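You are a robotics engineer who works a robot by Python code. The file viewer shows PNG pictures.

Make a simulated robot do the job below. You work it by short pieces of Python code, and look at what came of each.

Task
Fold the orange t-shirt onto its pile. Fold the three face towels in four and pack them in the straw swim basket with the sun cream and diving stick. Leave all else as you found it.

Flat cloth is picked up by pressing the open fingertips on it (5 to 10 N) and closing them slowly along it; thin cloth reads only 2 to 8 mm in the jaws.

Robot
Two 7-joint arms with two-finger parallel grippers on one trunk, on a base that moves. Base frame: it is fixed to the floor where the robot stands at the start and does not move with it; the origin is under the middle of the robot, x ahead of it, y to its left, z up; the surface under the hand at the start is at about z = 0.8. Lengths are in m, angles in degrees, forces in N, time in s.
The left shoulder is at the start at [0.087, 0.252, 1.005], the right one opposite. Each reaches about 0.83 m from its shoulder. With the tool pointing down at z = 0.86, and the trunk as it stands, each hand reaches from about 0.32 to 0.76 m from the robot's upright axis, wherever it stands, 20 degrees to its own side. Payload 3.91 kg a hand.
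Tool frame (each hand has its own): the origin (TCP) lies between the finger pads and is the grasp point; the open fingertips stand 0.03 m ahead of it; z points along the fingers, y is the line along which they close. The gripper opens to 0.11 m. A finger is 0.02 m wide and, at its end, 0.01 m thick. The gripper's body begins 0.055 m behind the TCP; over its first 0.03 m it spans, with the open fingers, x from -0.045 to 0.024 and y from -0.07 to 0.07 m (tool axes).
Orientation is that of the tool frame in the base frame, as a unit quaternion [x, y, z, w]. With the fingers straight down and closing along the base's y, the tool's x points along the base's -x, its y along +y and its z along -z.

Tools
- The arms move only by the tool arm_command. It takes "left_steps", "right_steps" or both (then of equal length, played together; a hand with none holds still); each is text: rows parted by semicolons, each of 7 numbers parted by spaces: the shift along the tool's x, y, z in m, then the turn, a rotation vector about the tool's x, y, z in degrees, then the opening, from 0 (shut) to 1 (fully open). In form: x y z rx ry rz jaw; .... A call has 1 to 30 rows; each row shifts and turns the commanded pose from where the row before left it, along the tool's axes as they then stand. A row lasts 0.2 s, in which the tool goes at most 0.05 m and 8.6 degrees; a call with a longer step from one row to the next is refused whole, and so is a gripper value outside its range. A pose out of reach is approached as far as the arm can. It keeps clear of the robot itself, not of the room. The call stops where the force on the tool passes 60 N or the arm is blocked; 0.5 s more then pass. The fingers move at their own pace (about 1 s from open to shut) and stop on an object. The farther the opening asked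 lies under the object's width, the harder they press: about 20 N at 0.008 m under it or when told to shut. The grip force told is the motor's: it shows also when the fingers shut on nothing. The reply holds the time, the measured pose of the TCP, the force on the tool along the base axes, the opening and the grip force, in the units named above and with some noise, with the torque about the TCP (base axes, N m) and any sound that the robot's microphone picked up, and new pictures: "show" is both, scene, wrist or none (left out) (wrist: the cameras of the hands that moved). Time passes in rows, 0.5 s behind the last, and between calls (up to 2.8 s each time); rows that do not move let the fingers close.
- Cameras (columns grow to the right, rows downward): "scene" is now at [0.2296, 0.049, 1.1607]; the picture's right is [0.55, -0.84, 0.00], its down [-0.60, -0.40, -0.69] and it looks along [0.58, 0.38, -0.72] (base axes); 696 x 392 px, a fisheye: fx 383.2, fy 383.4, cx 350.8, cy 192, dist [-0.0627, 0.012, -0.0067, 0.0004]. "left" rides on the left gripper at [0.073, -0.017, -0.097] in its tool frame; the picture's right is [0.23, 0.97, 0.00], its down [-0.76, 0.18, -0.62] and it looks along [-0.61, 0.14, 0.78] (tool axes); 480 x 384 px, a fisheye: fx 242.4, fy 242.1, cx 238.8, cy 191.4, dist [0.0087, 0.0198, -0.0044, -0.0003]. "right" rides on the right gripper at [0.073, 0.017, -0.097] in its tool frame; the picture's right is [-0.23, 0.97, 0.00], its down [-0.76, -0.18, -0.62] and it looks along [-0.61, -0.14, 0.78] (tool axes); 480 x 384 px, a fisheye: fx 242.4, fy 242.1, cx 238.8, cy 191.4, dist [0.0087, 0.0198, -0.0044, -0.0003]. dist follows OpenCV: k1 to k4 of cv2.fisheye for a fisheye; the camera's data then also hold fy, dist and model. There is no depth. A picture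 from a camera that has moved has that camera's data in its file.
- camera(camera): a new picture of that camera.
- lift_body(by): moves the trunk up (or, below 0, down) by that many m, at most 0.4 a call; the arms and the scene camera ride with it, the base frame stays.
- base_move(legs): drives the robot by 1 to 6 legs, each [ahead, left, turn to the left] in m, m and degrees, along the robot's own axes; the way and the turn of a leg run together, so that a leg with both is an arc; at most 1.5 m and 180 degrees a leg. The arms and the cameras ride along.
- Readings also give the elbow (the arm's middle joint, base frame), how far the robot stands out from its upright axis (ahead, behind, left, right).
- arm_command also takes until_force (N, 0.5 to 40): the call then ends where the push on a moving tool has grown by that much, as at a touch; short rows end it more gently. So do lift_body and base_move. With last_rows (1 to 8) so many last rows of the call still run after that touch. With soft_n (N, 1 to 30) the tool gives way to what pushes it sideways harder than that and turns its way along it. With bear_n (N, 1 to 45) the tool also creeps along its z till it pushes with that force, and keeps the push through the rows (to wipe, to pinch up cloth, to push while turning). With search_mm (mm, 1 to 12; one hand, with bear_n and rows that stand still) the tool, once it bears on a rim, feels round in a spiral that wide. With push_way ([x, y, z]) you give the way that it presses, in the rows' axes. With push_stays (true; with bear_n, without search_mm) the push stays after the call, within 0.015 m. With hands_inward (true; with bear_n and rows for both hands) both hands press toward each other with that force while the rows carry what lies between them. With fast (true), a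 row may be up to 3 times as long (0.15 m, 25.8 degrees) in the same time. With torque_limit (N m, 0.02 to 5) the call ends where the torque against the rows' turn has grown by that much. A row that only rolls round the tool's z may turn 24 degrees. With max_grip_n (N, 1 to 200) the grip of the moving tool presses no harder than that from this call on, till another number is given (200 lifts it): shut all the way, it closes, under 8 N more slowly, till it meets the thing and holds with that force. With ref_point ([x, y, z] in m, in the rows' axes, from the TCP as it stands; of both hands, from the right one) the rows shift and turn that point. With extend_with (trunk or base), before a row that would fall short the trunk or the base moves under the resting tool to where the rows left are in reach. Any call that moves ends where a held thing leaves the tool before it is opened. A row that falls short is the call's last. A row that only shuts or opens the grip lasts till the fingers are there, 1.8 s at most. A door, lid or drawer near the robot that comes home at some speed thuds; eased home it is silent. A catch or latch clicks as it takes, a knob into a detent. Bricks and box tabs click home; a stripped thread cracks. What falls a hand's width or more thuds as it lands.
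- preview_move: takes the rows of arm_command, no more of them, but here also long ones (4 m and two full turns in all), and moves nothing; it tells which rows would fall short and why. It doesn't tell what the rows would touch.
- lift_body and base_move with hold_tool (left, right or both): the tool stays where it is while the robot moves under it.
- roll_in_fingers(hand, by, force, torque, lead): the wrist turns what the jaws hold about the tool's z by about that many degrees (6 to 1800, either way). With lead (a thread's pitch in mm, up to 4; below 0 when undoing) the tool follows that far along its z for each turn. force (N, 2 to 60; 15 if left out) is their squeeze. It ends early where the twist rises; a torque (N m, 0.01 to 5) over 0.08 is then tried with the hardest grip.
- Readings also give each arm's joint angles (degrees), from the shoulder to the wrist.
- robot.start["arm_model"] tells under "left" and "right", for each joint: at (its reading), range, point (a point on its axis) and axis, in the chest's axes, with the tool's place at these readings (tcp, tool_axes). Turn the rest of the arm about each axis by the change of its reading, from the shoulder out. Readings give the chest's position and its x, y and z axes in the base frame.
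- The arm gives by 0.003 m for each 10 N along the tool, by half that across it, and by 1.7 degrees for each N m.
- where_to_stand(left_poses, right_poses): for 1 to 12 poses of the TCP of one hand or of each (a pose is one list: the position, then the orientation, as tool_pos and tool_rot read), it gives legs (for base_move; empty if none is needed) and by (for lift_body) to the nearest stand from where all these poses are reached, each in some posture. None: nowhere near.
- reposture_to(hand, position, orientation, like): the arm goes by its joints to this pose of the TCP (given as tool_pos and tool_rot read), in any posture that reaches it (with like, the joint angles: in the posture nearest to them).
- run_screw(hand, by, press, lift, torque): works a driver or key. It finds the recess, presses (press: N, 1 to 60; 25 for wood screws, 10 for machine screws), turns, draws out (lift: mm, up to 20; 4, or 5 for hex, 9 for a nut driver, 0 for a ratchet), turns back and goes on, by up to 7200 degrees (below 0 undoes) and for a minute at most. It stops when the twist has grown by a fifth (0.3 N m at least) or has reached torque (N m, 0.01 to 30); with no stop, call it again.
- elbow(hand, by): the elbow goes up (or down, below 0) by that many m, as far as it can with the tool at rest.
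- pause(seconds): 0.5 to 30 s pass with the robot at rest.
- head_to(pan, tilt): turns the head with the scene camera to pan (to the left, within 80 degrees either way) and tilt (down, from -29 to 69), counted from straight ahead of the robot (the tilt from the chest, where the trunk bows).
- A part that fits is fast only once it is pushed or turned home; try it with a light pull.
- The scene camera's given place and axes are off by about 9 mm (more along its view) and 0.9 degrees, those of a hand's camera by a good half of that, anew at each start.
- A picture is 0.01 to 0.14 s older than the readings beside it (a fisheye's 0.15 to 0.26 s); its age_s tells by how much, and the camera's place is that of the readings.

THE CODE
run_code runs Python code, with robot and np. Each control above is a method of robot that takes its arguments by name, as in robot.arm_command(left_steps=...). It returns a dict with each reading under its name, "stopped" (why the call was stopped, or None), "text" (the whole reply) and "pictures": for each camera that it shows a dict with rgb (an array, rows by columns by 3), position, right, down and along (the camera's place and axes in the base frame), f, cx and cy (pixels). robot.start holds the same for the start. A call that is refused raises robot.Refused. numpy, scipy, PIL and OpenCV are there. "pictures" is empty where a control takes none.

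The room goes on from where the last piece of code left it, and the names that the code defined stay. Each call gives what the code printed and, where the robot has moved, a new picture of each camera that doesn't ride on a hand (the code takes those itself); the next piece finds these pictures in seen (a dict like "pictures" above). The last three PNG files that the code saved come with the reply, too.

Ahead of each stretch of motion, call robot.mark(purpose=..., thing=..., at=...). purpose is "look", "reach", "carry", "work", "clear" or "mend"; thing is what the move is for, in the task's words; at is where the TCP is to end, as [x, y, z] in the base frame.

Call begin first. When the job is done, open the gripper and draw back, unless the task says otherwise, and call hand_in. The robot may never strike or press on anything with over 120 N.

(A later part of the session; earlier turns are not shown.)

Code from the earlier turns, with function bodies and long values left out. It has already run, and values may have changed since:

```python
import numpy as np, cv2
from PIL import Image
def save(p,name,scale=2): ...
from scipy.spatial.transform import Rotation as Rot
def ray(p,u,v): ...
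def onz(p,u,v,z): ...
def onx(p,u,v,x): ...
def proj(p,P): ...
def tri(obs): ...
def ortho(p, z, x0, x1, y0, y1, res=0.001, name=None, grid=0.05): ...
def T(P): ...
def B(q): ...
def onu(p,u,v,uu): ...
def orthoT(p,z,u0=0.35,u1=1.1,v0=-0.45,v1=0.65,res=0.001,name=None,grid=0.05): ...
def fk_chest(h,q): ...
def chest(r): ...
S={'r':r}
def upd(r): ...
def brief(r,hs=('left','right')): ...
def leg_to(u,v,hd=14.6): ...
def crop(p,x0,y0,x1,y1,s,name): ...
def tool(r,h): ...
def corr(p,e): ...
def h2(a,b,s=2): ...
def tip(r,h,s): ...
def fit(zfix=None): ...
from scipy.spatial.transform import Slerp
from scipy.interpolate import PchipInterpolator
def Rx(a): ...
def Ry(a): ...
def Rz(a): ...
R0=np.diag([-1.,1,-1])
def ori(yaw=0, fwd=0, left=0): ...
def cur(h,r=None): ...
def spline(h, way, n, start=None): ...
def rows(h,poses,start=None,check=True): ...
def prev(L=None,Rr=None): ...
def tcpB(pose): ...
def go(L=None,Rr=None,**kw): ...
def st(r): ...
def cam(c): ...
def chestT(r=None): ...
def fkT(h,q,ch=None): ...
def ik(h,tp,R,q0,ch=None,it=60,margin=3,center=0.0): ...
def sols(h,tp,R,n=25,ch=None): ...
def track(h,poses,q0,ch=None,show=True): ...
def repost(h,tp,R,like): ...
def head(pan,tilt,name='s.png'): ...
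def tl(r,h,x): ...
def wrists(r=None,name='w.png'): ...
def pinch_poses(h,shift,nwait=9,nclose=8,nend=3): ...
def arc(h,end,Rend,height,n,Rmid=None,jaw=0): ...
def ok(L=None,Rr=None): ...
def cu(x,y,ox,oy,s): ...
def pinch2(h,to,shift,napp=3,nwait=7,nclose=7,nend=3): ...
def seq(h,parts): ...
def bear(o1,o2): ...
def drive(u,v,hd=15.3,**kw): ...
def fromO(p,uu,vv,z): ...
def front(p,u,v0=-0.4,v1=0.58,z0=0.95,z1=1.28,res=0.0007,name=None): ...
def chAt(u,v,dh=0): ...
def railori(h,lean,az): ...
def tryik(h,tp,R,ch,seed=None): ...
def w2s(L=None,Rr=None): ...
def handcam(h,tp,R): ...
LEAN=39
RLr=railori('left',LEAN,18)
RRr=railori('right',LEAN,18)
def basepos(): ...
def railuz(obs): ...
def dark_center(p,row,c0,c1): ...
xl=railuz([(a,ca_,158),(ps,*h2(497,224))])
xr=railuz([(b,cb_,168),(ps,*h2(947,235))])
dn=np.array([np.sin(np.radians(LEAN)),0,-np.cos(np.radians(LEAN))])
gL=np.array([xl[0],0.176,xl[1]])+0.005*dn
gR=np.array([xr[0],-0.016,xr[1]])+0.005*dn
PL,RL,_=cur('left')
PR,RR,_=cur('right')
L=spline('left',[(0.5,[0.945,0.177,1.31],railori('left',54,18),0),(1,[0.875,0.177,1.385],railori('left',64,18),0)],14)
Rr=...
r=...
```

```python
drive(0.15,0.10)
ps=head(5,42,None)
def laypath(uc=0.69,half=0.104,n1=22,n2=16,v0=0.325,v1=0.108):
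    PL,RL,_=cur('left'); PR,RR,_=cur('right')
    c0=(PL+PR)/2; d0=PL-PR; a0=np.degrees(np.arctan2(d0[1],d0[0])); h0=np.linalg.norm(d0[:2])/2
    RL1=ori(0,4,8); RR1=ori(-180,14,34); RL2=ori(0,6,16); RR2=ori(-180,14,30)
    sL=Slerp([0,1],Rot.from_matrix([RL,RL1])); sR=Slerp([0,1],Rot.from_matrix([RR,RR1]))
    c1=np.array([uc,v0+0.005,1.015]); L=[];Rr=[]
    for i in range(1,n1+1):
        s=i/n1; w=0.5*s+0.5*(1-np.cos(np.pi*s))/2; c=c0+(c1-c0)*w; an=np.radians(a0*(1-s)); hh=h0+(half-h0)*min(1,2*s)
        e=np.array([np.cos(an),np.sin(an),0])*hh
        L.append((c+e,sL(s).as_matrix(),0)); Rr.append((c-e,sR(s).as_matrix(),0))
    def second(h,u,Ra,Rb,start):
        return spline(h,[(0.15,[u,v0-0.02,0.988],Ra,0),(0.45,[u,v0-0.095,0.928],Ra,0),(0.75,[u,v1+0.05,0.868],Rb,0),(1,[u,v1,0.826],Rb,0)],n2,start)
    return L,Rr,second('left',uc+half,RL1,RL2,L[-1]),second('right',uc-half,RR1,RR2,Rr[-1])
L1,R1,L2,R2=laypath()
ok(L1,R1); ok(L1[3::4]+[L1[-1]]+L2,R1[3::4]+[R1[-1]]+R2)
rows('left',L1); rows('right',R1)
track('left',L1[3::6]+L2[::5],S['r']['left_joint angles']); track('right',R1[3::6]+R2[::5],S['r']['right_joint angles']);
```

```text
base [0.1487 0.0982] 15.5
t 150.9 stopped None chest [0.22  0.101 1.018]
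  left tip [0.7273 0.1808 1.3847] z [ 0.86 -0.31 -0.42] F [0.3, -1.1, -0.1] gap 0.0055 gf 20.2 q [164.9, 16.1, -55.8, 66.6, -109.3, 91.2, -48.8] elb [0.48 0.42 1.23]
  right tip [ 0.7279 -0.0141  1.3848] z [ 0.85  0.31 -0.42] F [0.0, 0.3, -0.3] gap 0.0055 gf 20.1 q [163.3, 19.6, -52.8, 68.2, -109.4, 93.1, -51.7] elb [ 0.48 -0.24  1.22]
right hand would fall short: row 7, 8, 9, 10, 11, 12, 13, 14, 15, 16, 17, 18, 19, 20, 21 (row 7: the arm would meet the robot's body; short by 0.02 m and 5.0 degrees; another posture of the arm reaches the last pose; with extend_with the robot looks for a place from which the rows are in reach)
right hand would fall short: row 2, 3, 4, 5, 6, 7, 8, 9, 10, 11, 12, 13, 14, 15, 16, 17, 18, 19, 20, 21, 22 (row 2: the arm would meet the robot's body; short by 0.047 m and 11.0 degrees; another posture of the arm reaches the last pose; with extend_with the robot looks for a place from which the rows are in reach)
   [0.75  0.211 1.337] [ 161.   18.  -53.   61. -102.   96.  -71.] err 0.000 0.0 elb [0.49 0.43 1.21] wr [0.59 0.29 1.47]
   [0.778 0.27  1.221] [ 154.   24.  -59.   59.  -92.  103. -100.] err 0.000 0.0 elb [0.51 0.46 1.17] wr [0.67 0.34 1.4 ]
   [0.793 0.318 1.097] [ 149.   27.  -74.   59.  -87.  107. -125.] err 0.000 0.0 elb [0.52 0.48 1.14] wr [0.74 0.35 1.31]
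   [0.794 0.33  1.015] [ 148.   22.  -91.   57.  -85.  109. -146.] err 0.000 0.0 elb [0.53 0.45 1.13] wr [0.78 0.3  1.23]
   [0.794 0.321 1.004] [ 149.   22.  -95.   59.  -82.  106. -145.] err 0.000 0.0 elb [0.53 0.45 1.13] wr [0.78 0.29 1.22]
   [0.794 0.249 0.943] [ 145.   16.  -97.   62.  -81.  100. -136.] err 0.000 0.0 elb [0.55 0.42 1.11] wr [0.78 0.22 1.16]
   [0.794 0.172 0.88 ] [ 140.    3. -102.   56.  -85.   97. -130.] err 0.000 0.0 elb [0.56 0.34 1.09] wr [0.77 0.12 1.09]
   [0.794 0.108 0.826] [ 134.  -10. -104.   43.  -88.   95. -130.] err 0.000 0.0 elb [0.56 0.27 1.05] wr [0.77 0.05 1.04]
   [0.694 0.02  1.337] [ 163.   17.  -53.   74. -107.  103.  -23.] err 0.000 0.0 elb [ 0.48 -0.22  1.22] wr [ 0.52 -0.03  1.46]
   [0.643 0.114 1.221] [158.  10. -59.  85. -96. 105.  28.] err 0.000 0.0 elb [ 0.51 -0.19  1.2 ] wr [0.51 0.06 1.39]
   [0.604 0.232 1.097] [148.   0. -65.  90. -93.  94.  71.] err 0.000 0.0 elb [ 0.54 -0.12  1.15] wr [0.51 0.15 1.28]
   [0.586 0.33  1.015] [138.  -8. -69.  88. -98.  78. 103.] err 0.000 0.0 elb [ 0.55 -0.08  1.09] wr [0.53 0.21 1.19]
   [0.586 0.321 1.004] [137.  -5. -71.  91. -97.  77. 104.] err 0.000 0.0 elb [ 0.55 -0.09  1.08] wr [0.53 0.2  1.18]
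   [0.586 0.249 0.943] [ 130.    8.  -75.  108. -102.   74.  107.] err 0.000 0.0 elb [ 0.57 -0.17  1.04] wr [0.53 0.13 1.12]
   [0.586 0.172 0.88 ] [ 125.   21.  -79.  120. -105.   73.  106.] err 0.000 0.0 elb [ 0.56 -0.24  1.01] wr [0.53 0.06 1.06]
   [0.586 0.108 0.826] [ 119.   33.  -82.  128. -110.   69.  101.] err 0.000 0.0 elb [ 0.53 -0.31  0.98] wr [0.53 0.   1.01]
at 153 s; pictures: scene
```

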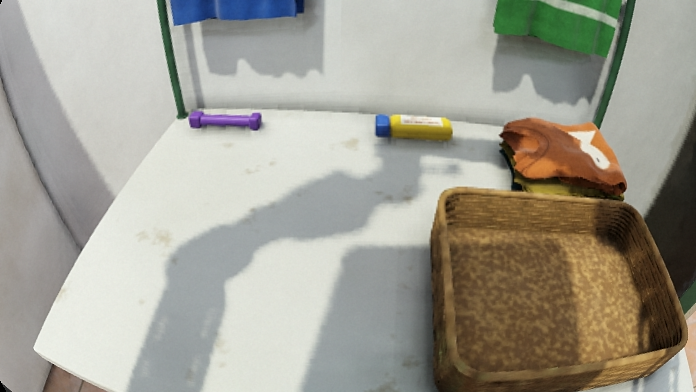

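```python
def laypath(uc=0.69,half=0.104,n1=24,n2=16,v0=0.325,v1=0.108,fL=4,fR=14,lL=8,lR=34,zlead=0.0,lL2=16,lR2=30,um=0):
    PL,RL,_=cur('left'); PR,RR,_=cur('right')
    c0=(PL+PR)/2; d0=PL-PR; a0=np.degrees(np.arctan2(d0[1],d0[0])); h0=np.linalg.norm(d0[:2])/2
    RL1=ori(0,fL,lL); RR1=ori(-180,fR,lR); RL2=ori(0,fL+2,lL2); RR2=ori(-180,fR,lR2)
    # interpolate in the frame that turns with the towel
    sL=Slerp([0,1],Rot.from_matrix([Rz(-a0)@RL,RL1])); sR=Slerp([0,1],Rot.from_matrix([Rz(-a0)@RR,RR1]))
    c1=np.array([uc,v0+0.005,1.015]); L=[];Rr=[]
    for i in range(1,n1+1):
        s=i/n1; w=0.5*s+0.5*(1-np.cos(np.pi*s))/2; c=c0+(c1-c0)*w
        wz=w+zlead*np.sin(np.pi*s); c[2]=c0[2]+(c1[2]-c0[2])*min(1,wz); c[0]+=um*np.sin(np.pi*s)
        an=a0*(1-s); hh=h0+(half-h0)*min(1,2*s)
        e=Rz(an)[:,0]*hh
        L.append((c+e,Rz(an)@sL(s).as_matrix(),0)); Rr.append((c-e,Rz(an)@sR(s).as_matrix(),0))
    def second(h,u,Ra,Rb,start):
        return spline(h,[(0.15,[u,v0-0.02,0.988],Ra,0),(0.45,[u,v0-0.095,0.928],Ra,0),(0.75,[u,v1+0.05,0.868],Rb,0),(1,[u,v1,0.826],Rb,0)],n2,start)
    return L,Rr,second('left',uc+half,RL1,RL2,L[-1]),second('right',uc-half,RR1,RR2,Rr[-1])
for kw in [dict(),dict(fL=-10,fR=18),dict(um=0.05,zlead=0.15),dict(fL=-10,fR=18,um=0.05,zlead=0.15),dict(uc=0.73,fL=0,fR=18,um=0.03,zlead=0.15)]:
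    L1,R1,L2,R2=laypath(**kw); print(kw); ok(L1+L2[2::3],R1+R2[2::3])
```

```text
{}
right hand would fall short: row 7, 8, 9, 10, 11, 12, 13, 14, 15, 16, 17, 18, 19, 20, 21, 22, 23, 24, 25, 26, 27, 28, 29 (row 7: the arm would meet the robot's body; short by 0.018 m and 5.0 degrees; another posture of the arm reaches the last pose; with extend_with the robot looks for a place from which the rows are in reach)
{'fL': -10, 'fR': 18}
left hand would fall short: row 13, 14, 15, 16, 17, 18, 19, 20, 21, 22, 28, 29 (row 13: joint 6 at its end (1 is at the shoulder); short by 0.008 m and 2.0 degrees; no clear posture reaches the last pose from here; it does with the base 0.1 m ahead and 0.0 to the left; it does with the tool turned by [8.0, -28.0, -8.0] degrees about the base axes; with extend_with the robot looks for a place from which the rows are in reach)
right hand would fall short: row 7, 8, 9, 10, 11, 12, 13, 14, 15, 16, 17, 18, 19, 20, 21, 22, 23, 24, 25, 26, 27, 28, 29 (row 7: the arm would meet the robot's body; short by 0.019 m and 5.0 degrees; another posture of the arm reaches the last pose; with extend_with the robot looks for a place from which the rows are in reach)
{'um': 0.05, 'zlead': 0.15}
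right hand would fall short: row 7, 8, 9, 10, 11, 12, 13, 14, 15, 16, 17, 18, 19, 20, 21, 22, 23, 24, 25, 26, 27, 28, 29 (row 7: the arm would meet the robot's body; short by 0.025 m and 6.0 degrees; another posture of the arm reaches the last pose; with extend_with the robot looks for a place from which the rows are in reach)
{'fL': -10, 'fR': 18, 'um': 0.05, 'zlead': 0.15}
left hand would fall short: row 11, 12, 13, 14, 15, 16, 17, 18, 19, 20, 21, 22, 23, 24, 28, 29 (row 11: the arm is stretched; short by 0.006 m and 1.0 degrees; no clear posture reaches the last pose from here; it does with the base 0.1 m ahead and 0.0 to the left; it does with the tool turned by [8.0, -28.0, -8.0] degrees about the base axes; with extend_with the robot looks for a place from which the rows are in reach)
right hand would fall short: row 7, 8, 9, 10, 11, 12, 13, 14, 15, 16, 17, 18, 19, 20, 21, 22, 23, 24, 25, 26, 27, 28, 29 (row 7: the arm would meet the robot's body; short by 0.022 m and 5.0 degrees; another posture of the arm reaches the last pose; with extend_with the robot looks for a place from which the rows are in reach)
{'uc': 0.73, 'fL': 0, 'fR': 18, 'um': 0.03, 'zlead': 0.15}
left hand would fall short: row 13, 14, 15, 16, 17, 18, 19, 20, 21, 22, 23, 24, 28, 29 (row 13: the arm is stretched; short by 0.014 m and 3.0 degrees; no clear posture reaches the last pose from here; it does with the base 0.1 m ahead and 0.0 to the left; it does with the tool turned by [8.0, -28.0, -8.0] degrees about the base axes; with extend_with the robot looks for a place from which the rows are in reach)
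right hand would fall short: row 7, 8, 9, 10, 11, 12, 13, 14, 15, 16, 17, 18, 19, 20, 21, 22, 23, 24, 25, 26, 27, 28, 29 (row 7: the arm would meet the robot's body; short by 0.025 m and 6.0 degrees; another posture of the arm reaches the last pose; with extend_with the robot looks for a place from which the rows are in reach)
at 153 s; pictures: scene
```

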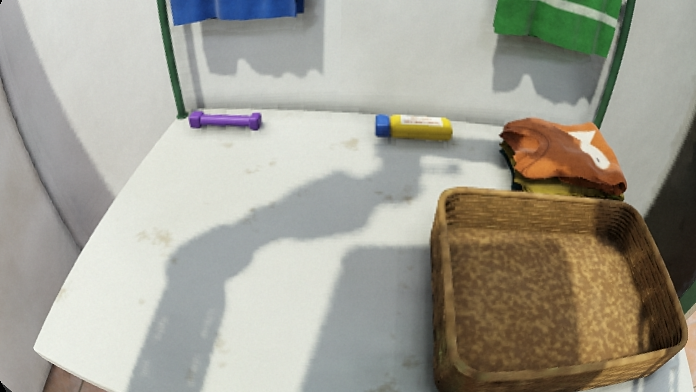

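```python
L1,R1,L2,R2=laypath()
PL,RL,_=cur('left'); PR,RR,_=cur('right')
Lfar=[(PL+np.array([0,0.03,-0.01])*min(i+1,10),RL,0) for i in range(29)]
print('left far'); ok(Lfar,R1+R2[2::3])
print('right alone'); ok(None,R1+R2[2::3])
print('down first')
Ld=[(PL+np.array([0.01,0,-0.05])*(i+1),railori('left',64-7*(i+1),18),0) for i in range(6)]; Rd=[(PR+np.array([0.01,0,-0.05])*(i+1),railori('right',64-7*(i+1),18),0) for i in range(6)]
ok(Ld,Rd)
ok(Ld+L1[-6:]+L2[2::3],Rd+R1[-6:]+R2[2::3])
```

```text
left far
right hand would fall short: row 7, 8, 9, 10, 11, 12, 13, 14, 15, 16, 17, 18, 19, 20, 21, 22, 23, 24, 25, 26, 27, 28, 29 (row 7: the arm would meet the robot's body; short by 0.018 m and 5.0 degrees; another posture of the arm reaches the last pose; with extend_with the robot looks for a place from which the rows are in reach)
right alone
right hand would fall short: row 7, 8, 9, 10, 11, 12, 13, 14, 15, 16, 17, 18, 19, 20, 21, 22, 23, 24, 25, 26, 27, 28, 29 (row 7: the arm would meet the robot's body; short by 0.018 m and 5.0 degrees; another posture of the arm reaches the last pose; with extend_with the robot looks for a place from which the rows are in reach)
down first
every row is in reach
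every row is in reach
at 153 s; pictures: scene
```

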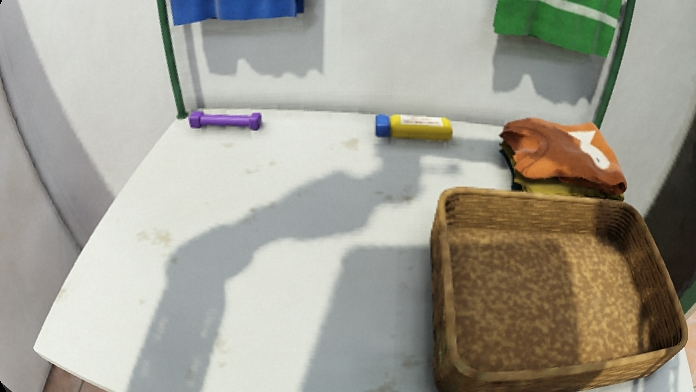

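```python
def laypath(uc=0.69,half=0.104,n1=25,n2=16,v0=0.325,v1=0.108,fL=4,fR=14,lL=8,lR=34,lL2=16,lR2=30):
    PL,RL,_=cur('left'); PR,RR,_=cur('right')
    c0=(PL+PR)/2; d0=PL-PR; a0=np.degrees(np.arctan2(d0[1],d0[0])); h0=np.linalg.norm(d0[:2])/2
    RL1=ori(0,fL,lL); RR1=ori(-180,fR,lR); RL2=ori(0,fL+2,lL2); RR2=ori(-180,fR,lR2)
    sL=Slerp([0,1],Rot.from_matrix([Rz(-a0)@RL,RL1])); sR=Slerp([0,1],Rot.from_matrix([Rz(-a0)@RR,RR1]))
    c1=np.array([uc,v0+0.005,1.015]); L=[];Rr=[]
    fz=PchipInterpolator([0,0.05,0.38,0.7,1],[0,0.04,0.68,0.88,1]); fw=PchipInterpolator([0,0.38,0.75,1],[0,0.12,0.72,1])
    for i in range(1,n1+1):
        s=i/n1; c=c0+(c1-c0)*fw(s); c[2]=c0[2]+(c1[2]-c0[2])*fz(s)
        an=a0*(1-s); hh=h0+(half-h0)*min(1,2*s); e=Rz(an)[:,0]*hh
        L.append((c+e,Rz(an)@sL(s).as_matrix(),0)); Rr.append((c-e,Rz(an)@sR(s).as_matrix(),0))
    def second(h,u,Ra,Rb,start):
        return spline(h,[(0.15,[u,v0-0.02,0.988],Ra,0),(0.45,[u,v0-0.095,0.928],Ra,0),(0.75,[u,v1+0.05,0.868],Rb,0),(1,[u,v1,0.826],Rb,0)],n2,start)
    return L,Rr,second('left',uc+half,RL1,RL2,L[-1]),second('right',uc-half,RR1,RR2,Rr[-1])
L1,R1,L2,R2=laypath()
if ok(L1+L2[3::4],R1+R2[3::4]):
    robot.mark(purpose="carry", thing="pink face towel to the table", at=tcpB(L2[-1]))
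    r=go(L1,R1); ps=cam('scene'); save(ps,'s.png'); a,b=wrists()
```

```text
right hand would fall short: row 6, 7, 8, 9, 10, 11, 12, 13, 14, 15, 16, 17, 18, 19, 20, 21, 22, 23, 24, 25, 26, 27, 28, 29 (row 6: the arm would meet the robot's body; short by 0.016 m and 2.0 degrees; another posture of the arm reaches the last pose; with extend_with the robot looks for a place from which the rows are in reach)
at 153 s; pictures: scene
```

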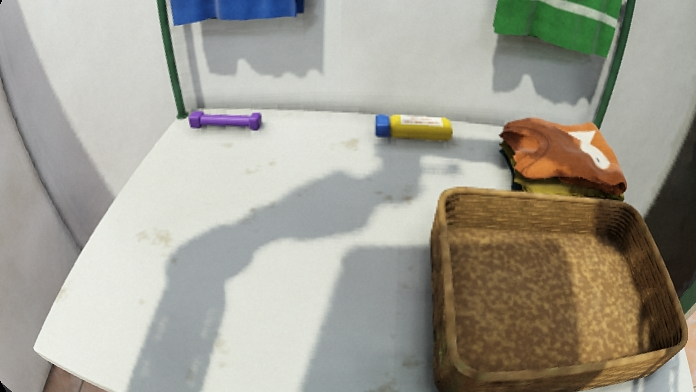

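```python
def laypath(uc=0.69,half=0.104,n1=28,n2=16,v0=0.325,v1=0.108,fL=4,fR=14,lL=8,lR=34,lL2=16,lR2=30):
    PL,RL,_=cur('left'); PR,RR,_=cur('right')
    c0=(PL+PR)/2; d0=PL-PR; a0=np.degrees(np.arctan2(d0[1],d0[0])); h0=np.linalg.norm(d0[:2])/2
    RL1=ori(0,fL,lL); RR1=ori(-180,fR,lR); RL2=ori(0,fL+2,lL2); RR2=ori(-180,fR,lR2)
    sL=Slerp([0,1],Rot.from_matrix([Rz(-a0)@RL,RL1])); sR=Slerp([0,1],Rot.from_matrix([Rz(-a0)@RR,RR1]))
    c1=np.array([uc,v0+0.005,1.015]); L=[];Rr=[]
    fz=PchipInterpolator([0,0.04,0.33,0.7,1],[0,0.04,0.74,0.90,1]); fw=PchipInterpolator([0,0.33,0.75,1],[0,0.15,0.72,1]); fa=PchipInterpolator([0,0.28,1],[0,0.08,1])
    for i in range(1,n1+1):
        s=i/n1; c=c0+(c1-c0)*fw(s); c[2]=c0[2]+(c1[2]-c0[2])*fz(s)
        an=a0*(1-fa(s)); hh=h0+(half-h0)*min(1,2*s); e=Rz(an)[:,0]*hh
        L.append((c+e,Rz(an)@sL(s).as_matrix(),0)); Rr.append((c-e,Rz(an)@sR(s).as_matrix(),0))
    def second(h,u,Ra,Rb,start):
        return spline(h,[(0.15,[u,v0-0.02,0.988],Ra,0),(0.45,[u,v0-0.095,0.928],Ra,0),(0.75,[u,v1+0.05,0.868],Rb,0),(1,[u,v1,0.826],Rb,0)],n2,start)
    return L,Rr,second('left',uc+half,RL1,RL2,L[-1]),second('right',uc-half,RR1,RR2,Rr[-1])
L1,R1,L2,R2=laypath()
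if ok(L1+L2[7::8],R1+R2[7::8]):
    robot.mark(purpose="carry", thing="pink face towel to the table", at=tcpB(L2[-1]))
    r=go(L1,R1); ps=cam('scene'); save(ps,'s.png'); a,b=wrists()
else: track('right',R1[1::2],S['r']['right_joint angles'])
```

```text
every row is in reach
t 158.7 stopped None chest [0.219 0.101 1.018]
  left tip [0.7939 0.3296 1.0156] z [ 0.07  0.14 -0.99] F [0.2, 0.3, -0.1] gap 0.0055 gf 20.3 q [148.4, 22.1, -91.0, 57.0, -85.1, 109.3, -146.3] elb [0.53 0.45 1.13]
  right tip [0.5854 0.3308 1.0156] z [ 0.24  0.55 -0.8 ] F [0.2, -0.2, -0.4] gap 0.0052 gf 20.1 q [143.1, -5.9, -75.2, 87.8, -91.8, 71.7, 103.2] elb [ 0.54 -0.09  1.11]
  >> left joints allow a turn about the tool's z of: [20.0, -320.0]
  >> right joints allow a turn about the tool's z of: [70.0, -270.0]
at 160 s; pictures: scene, s.png, w.png
```

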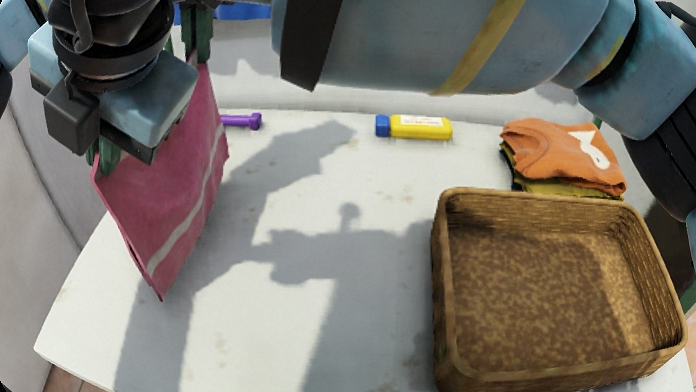

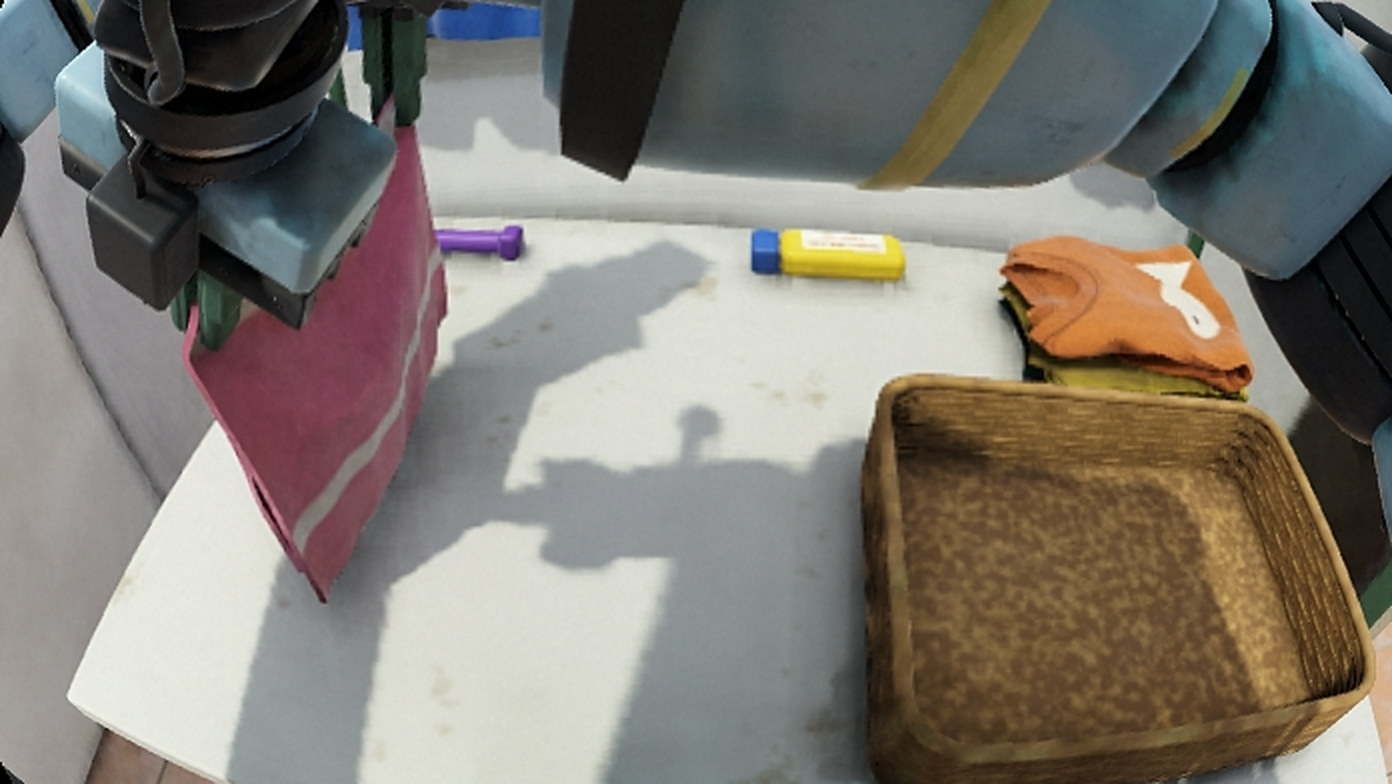

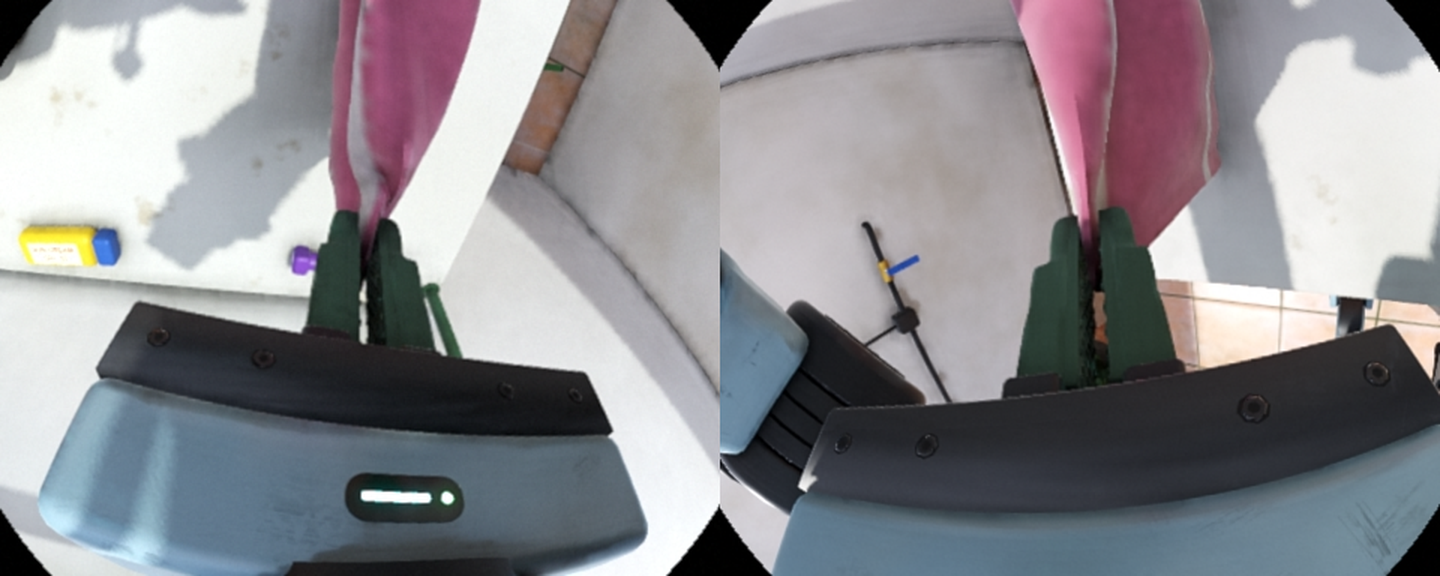

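```python
if ok(L2,R2):
    robot.mark(purpose="carry", thing="pink face towel, lay it flat doubled", at=tcpB(L2[-1]))
    r=go(L2,R2); ps=cam('scene'); save(ps,'s.png'); a,b=wrists()
    Image.fromarray(np.hstack([orthoT(p,0.808,u0=0.5,u1=0.88,v0=0.0,v1=0.42,res=0.0008) for p in (ps,a,b)])).save('o0.png')
```

```text
every row is in reach
t 164.8 stopped None chest [0.219 0.101 1.02 ]
  left tip [0.7938 0.1086 0.8264] z [ 0.11  0.27 -0.96] F [0.3, 0.2, 0.4] gap 0.0055 gf 20.0 q [131.6, -8.9, -98.3, 43.8, -93.7, 96.7, -129.4] elb [0.56 0.27 1.04]
  right tip [0.5851 0.1068 0.8274] z [ 0.24  0.47 -0.85] F [-0.8, 1.0, 2.1] gap 0.0052 gf 20.2 q [125.8, 32.8, -89.6, 128.2, -107.7, 63.6, 103.4] elb [ 0.53 -0.31  1.01]
  >> left joints allow a turn about the tool's z of: [40.0, -300.0]
  >> right joints allow a turn about the tool's z of: [70.0, -290.0]
at 165 s; pictures: scene, s.png, w.png, o0.png
```

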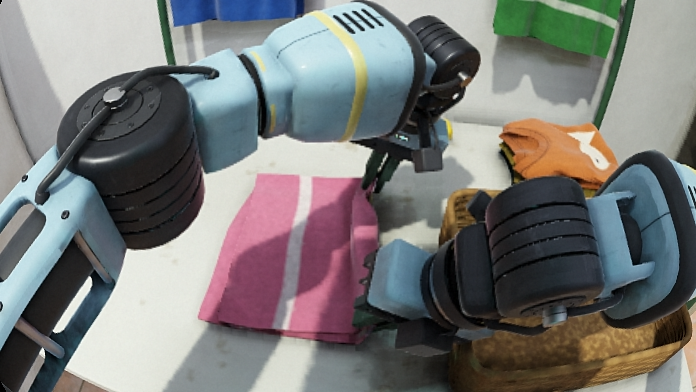

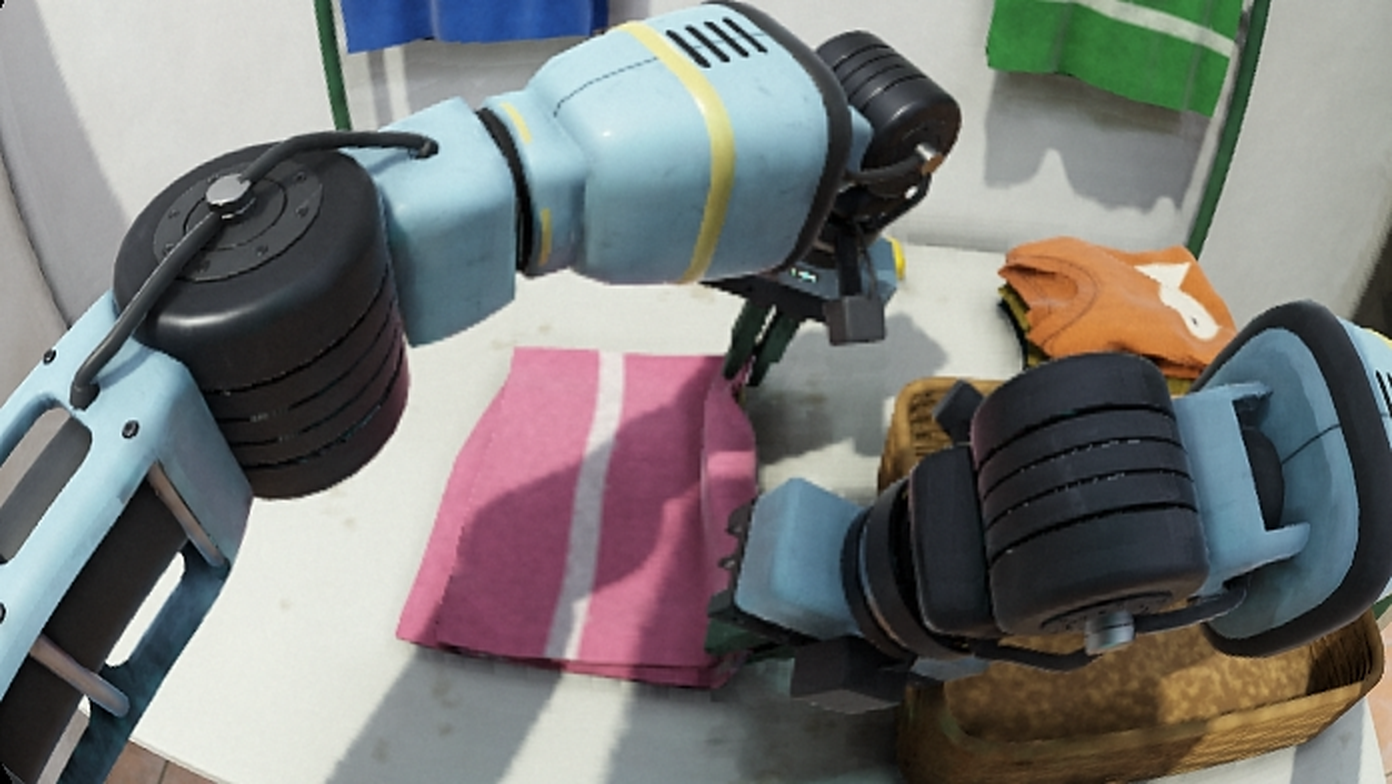

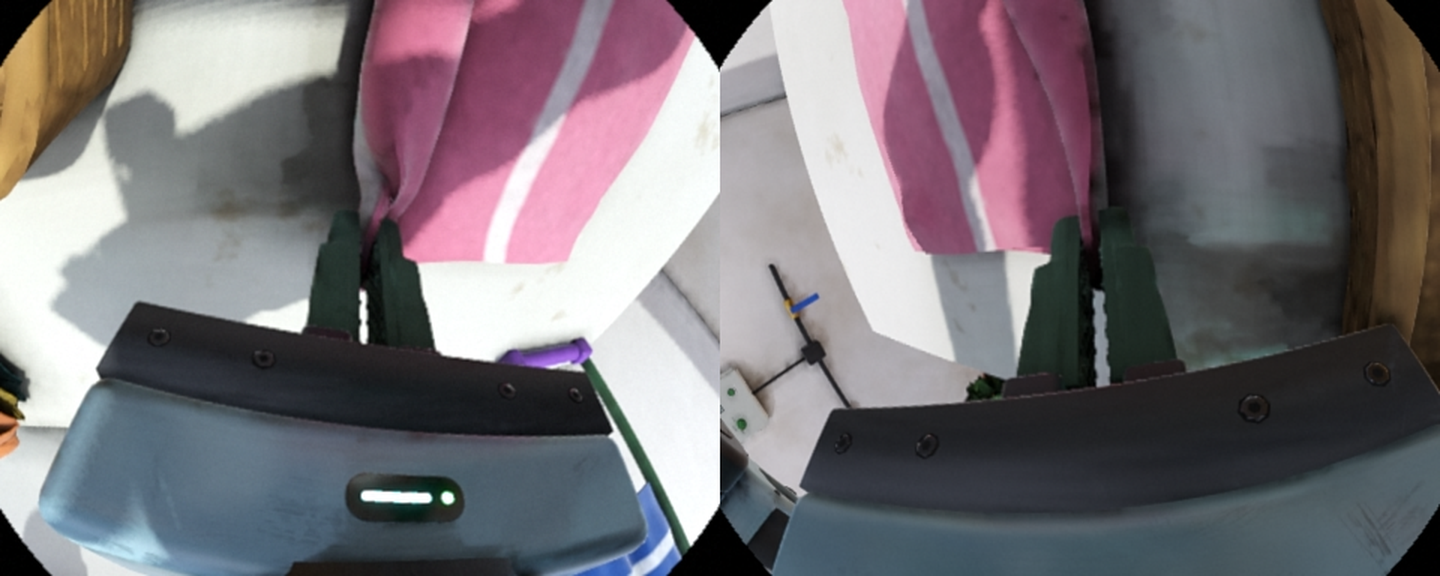

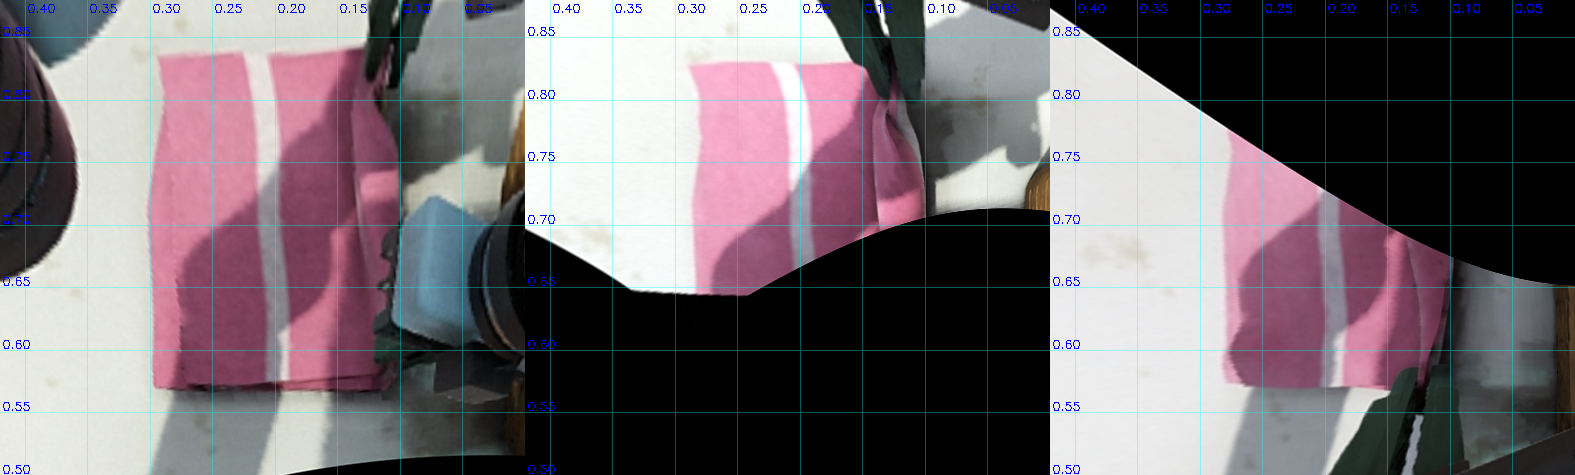

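```python
L=spline('left',[(1,[0.806,0.104,0.830],ori(0,6,16),0)],6)
Rr=spline('right',[(1,[0.577,0.102,0.832],ori(-180,8,12),0)],6)
if ok(L,Rr):
    robot.mark(purpose="work", thing="pink face towel, tighten the fold", at=tcpB(L[-1]))
    r=go(L,Rr); ps=cam('scene'); save(ps,'s.png'); a,b=wrists()
```

```text
every row is in reach
t 167.1 stopped None chest [0.219 0.101 1.021]
  left tip [0.8041 0.103  0.8298] z [ 0.1   0.28 -0.96] F [-5.8, -1.8, 0.2] gap 0.0055 gf 19.6 q [126.4, -13.6, -83.7, 33.4, -109.8, 101.9, -136.1] elb [0.55 0.25 1.02]
  right tip [0.5804 0.1018 0.8316] z [ 0.15  0.22 -0.96] F [6.1, 2.3, 0.0] gap 0.0052 gf 20.0 q [132.9, 23.2, -91.4, 119.5, -93.4, 76.4, 98.6] elb [ 0.55 -0.25  1.05]
  >> left joints allow a turn about the tool's z of: [20.0, 0.0]
  >> right joints allow a turn about the tool's z of: [70.0, -270.0]
at 167 s; pictures: scene, s.png, w.png
```

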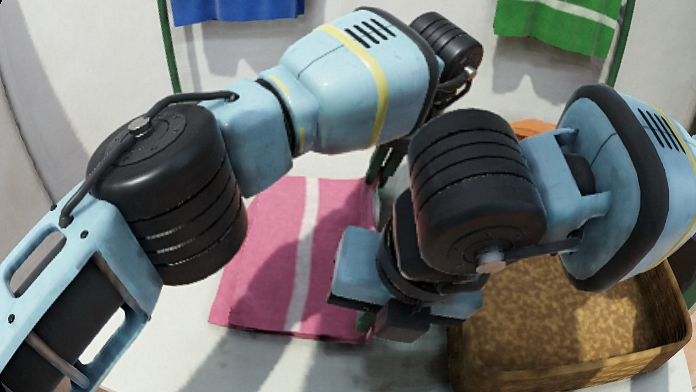

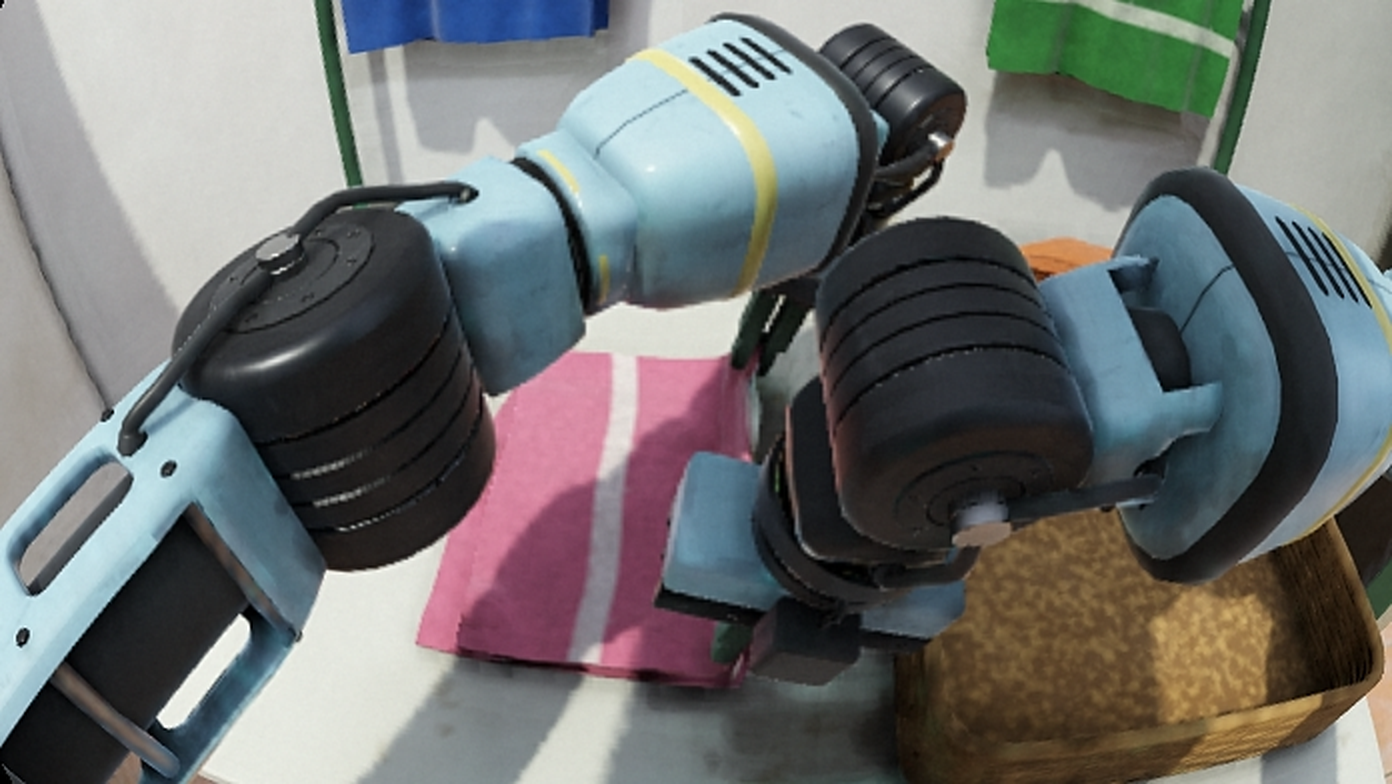

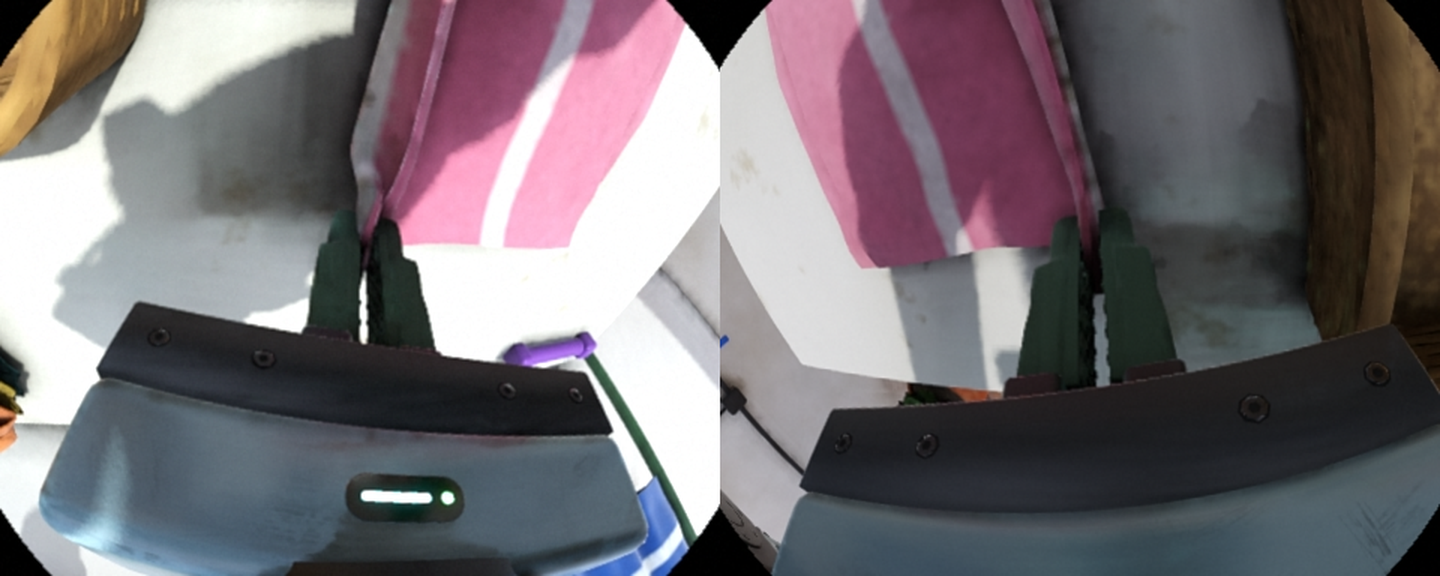

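```python
L=spline('left',[(0.25,[0.800,0.101,0.828],ori(0,7,13),.18),(0.6,[0.797,0.066,0.826],ori(0,10,2),.18),(0.8,[0.79,0.075,0.875],ori(10,10,-3),.22),(1,[0.77,0.16,0.91],ori(30,8,-12),.3)],16)
Rr=spline('right',[(0.25,[0.583,0.100,0.829],ori(-180,8,8),.18),(0.6,[0.583,0.072,0.827],ori(-180,8,-2),.18),(0.8,[0.585,0.072,0.885],ori(-170,8,2),.22),(1,[0.59,0.03,0.93],ori(-145,6,12),.3)],16)
if ok(L,Rr):
    robot.mark(purpose="clear", thing="pink face towel", at=tcpB(L[-1]))
    r=go(L,Rr); ps=cam('scene'); save(ps,'s.png'); a,b=wrists()
    Image.fromarray(np.hstack([orthoT(p,0.808,u0=0.5,u1=0.88,v0=0.0,v1=0.42,res=0.0008) for p in (ps,a,b)])).save('o0.png')
```

```text
every row is in reach
t 170.9 stopped None chest [0.219 0.101 1.019]
  left tip [0.7721 0.1612 0.9094] z [ 0.15 -0.21 -0.97] F [0.3, -0.1, 0.1] gap 0.0338 gf 0.1 q [122.8, 17.9, -64.9, 77.3, -98.8, 98.4, -92.3] elb [0.56 0.43 1.01]
  right tip [0.5882 0.0311 0.9296] z [ 0.09  0.21 -0.97] F [-0.1, -0.1, -0.2] gap 0.0333 gf 0.1 q [139.2, 34.0, -80.3, 117.4, -76.1, 87.6, 51.3] elb [ 0.52 -0.31  1.08]
  >> left joints allow a turn about the tool's z of: [80.0, -270.0]
  >> right joints allow a turn about the tool's z of: [120.0, -220.0]
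at 171 s; pictures: scene, s.png, w.png, o0.png
```

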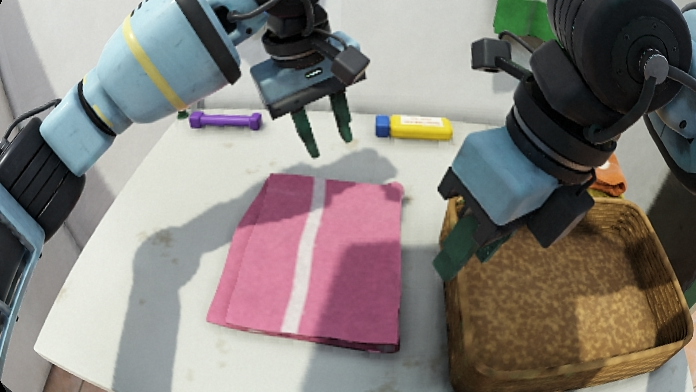

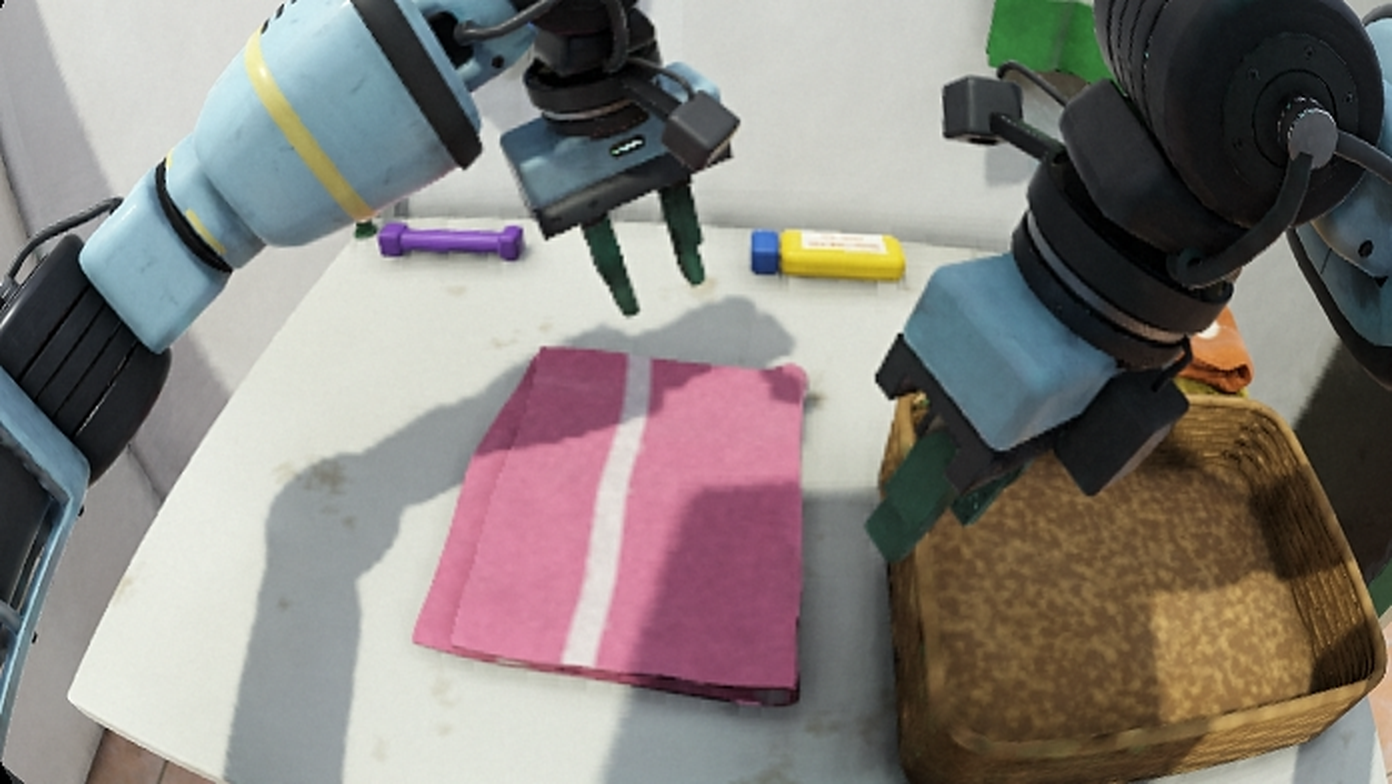

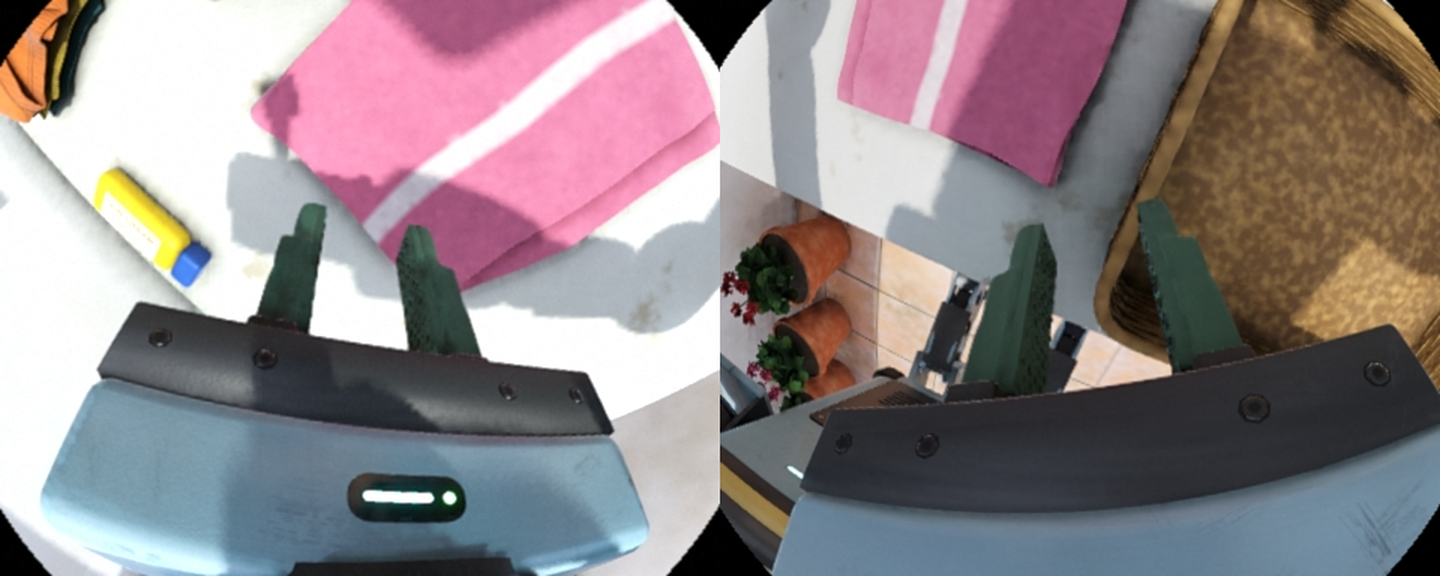

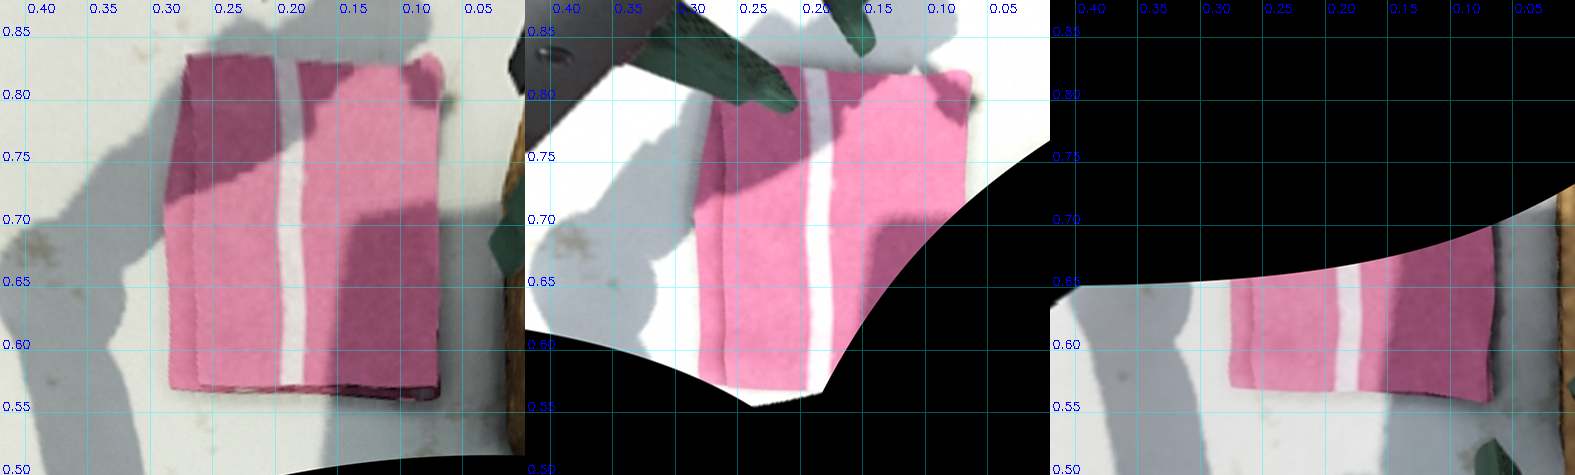

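```python
RLm=ori(90,0,-22); RRm=ori(-90,0,8)
L=spline('left',[(0.7,[0.70,0.255,0.865],RLm,.41),(1,[0.695,0.245,0.822],RLm,.41)],12)
Rr=spline('right',[(0.7,[0.685,0.088,0.885],RRm,.41),(1,[0.695,0.091,0.824],RRm,.41)],12)
if ok(L,Rr):
    robot.mark(purpose="reach", thing="pink face towel, middle line", at=tcpB(L[-1]))
    r=go(L,Rr,max_grip_n=200); ps=cam('scene'); save(ps,'s.png'); a,b=wrists()
    Image.fromarray(np.hstack([orthoT(p,0.809,u0=0.5,u1=0.88,v0=0.0,v1=0.42,res=0.0008) for p in (ps,a,b)])).save('o0.png')
```

```text
every row is in reach
t 173.8 stopped None chest [0.219 0.101 1.02 ]
  left tip [0.6946 0.2445 0.8233] z [-0.01 -0.37 -0.93] F [0.6, 0.3, -0.3] gap 0.0442 gf 0.1 q [104.8, 38.7, -57.9, 98.8, -90.5, 92.9, -34.0] elb [0.5  0.54 0.93]
  right tip [0.6944 0.0905 0.8241] z [-0.01  0.14 -0.99] F [0.0, -0.4, 0.0] gap 0.0434 gf 0.0 q [127.0, 16.6, -86.4, 86.4, -85.7, 86.9, -20.0] elb [ 0.56 -0.22  1.02]
  >> left joints allow a turn about the tool's z of: [130.0, -200.0]
  >> right joints allow a turn about the tool's z of: [190.0, -150.0]
at 174 s; pictures: scene, s.png, w.png, o0.png
```

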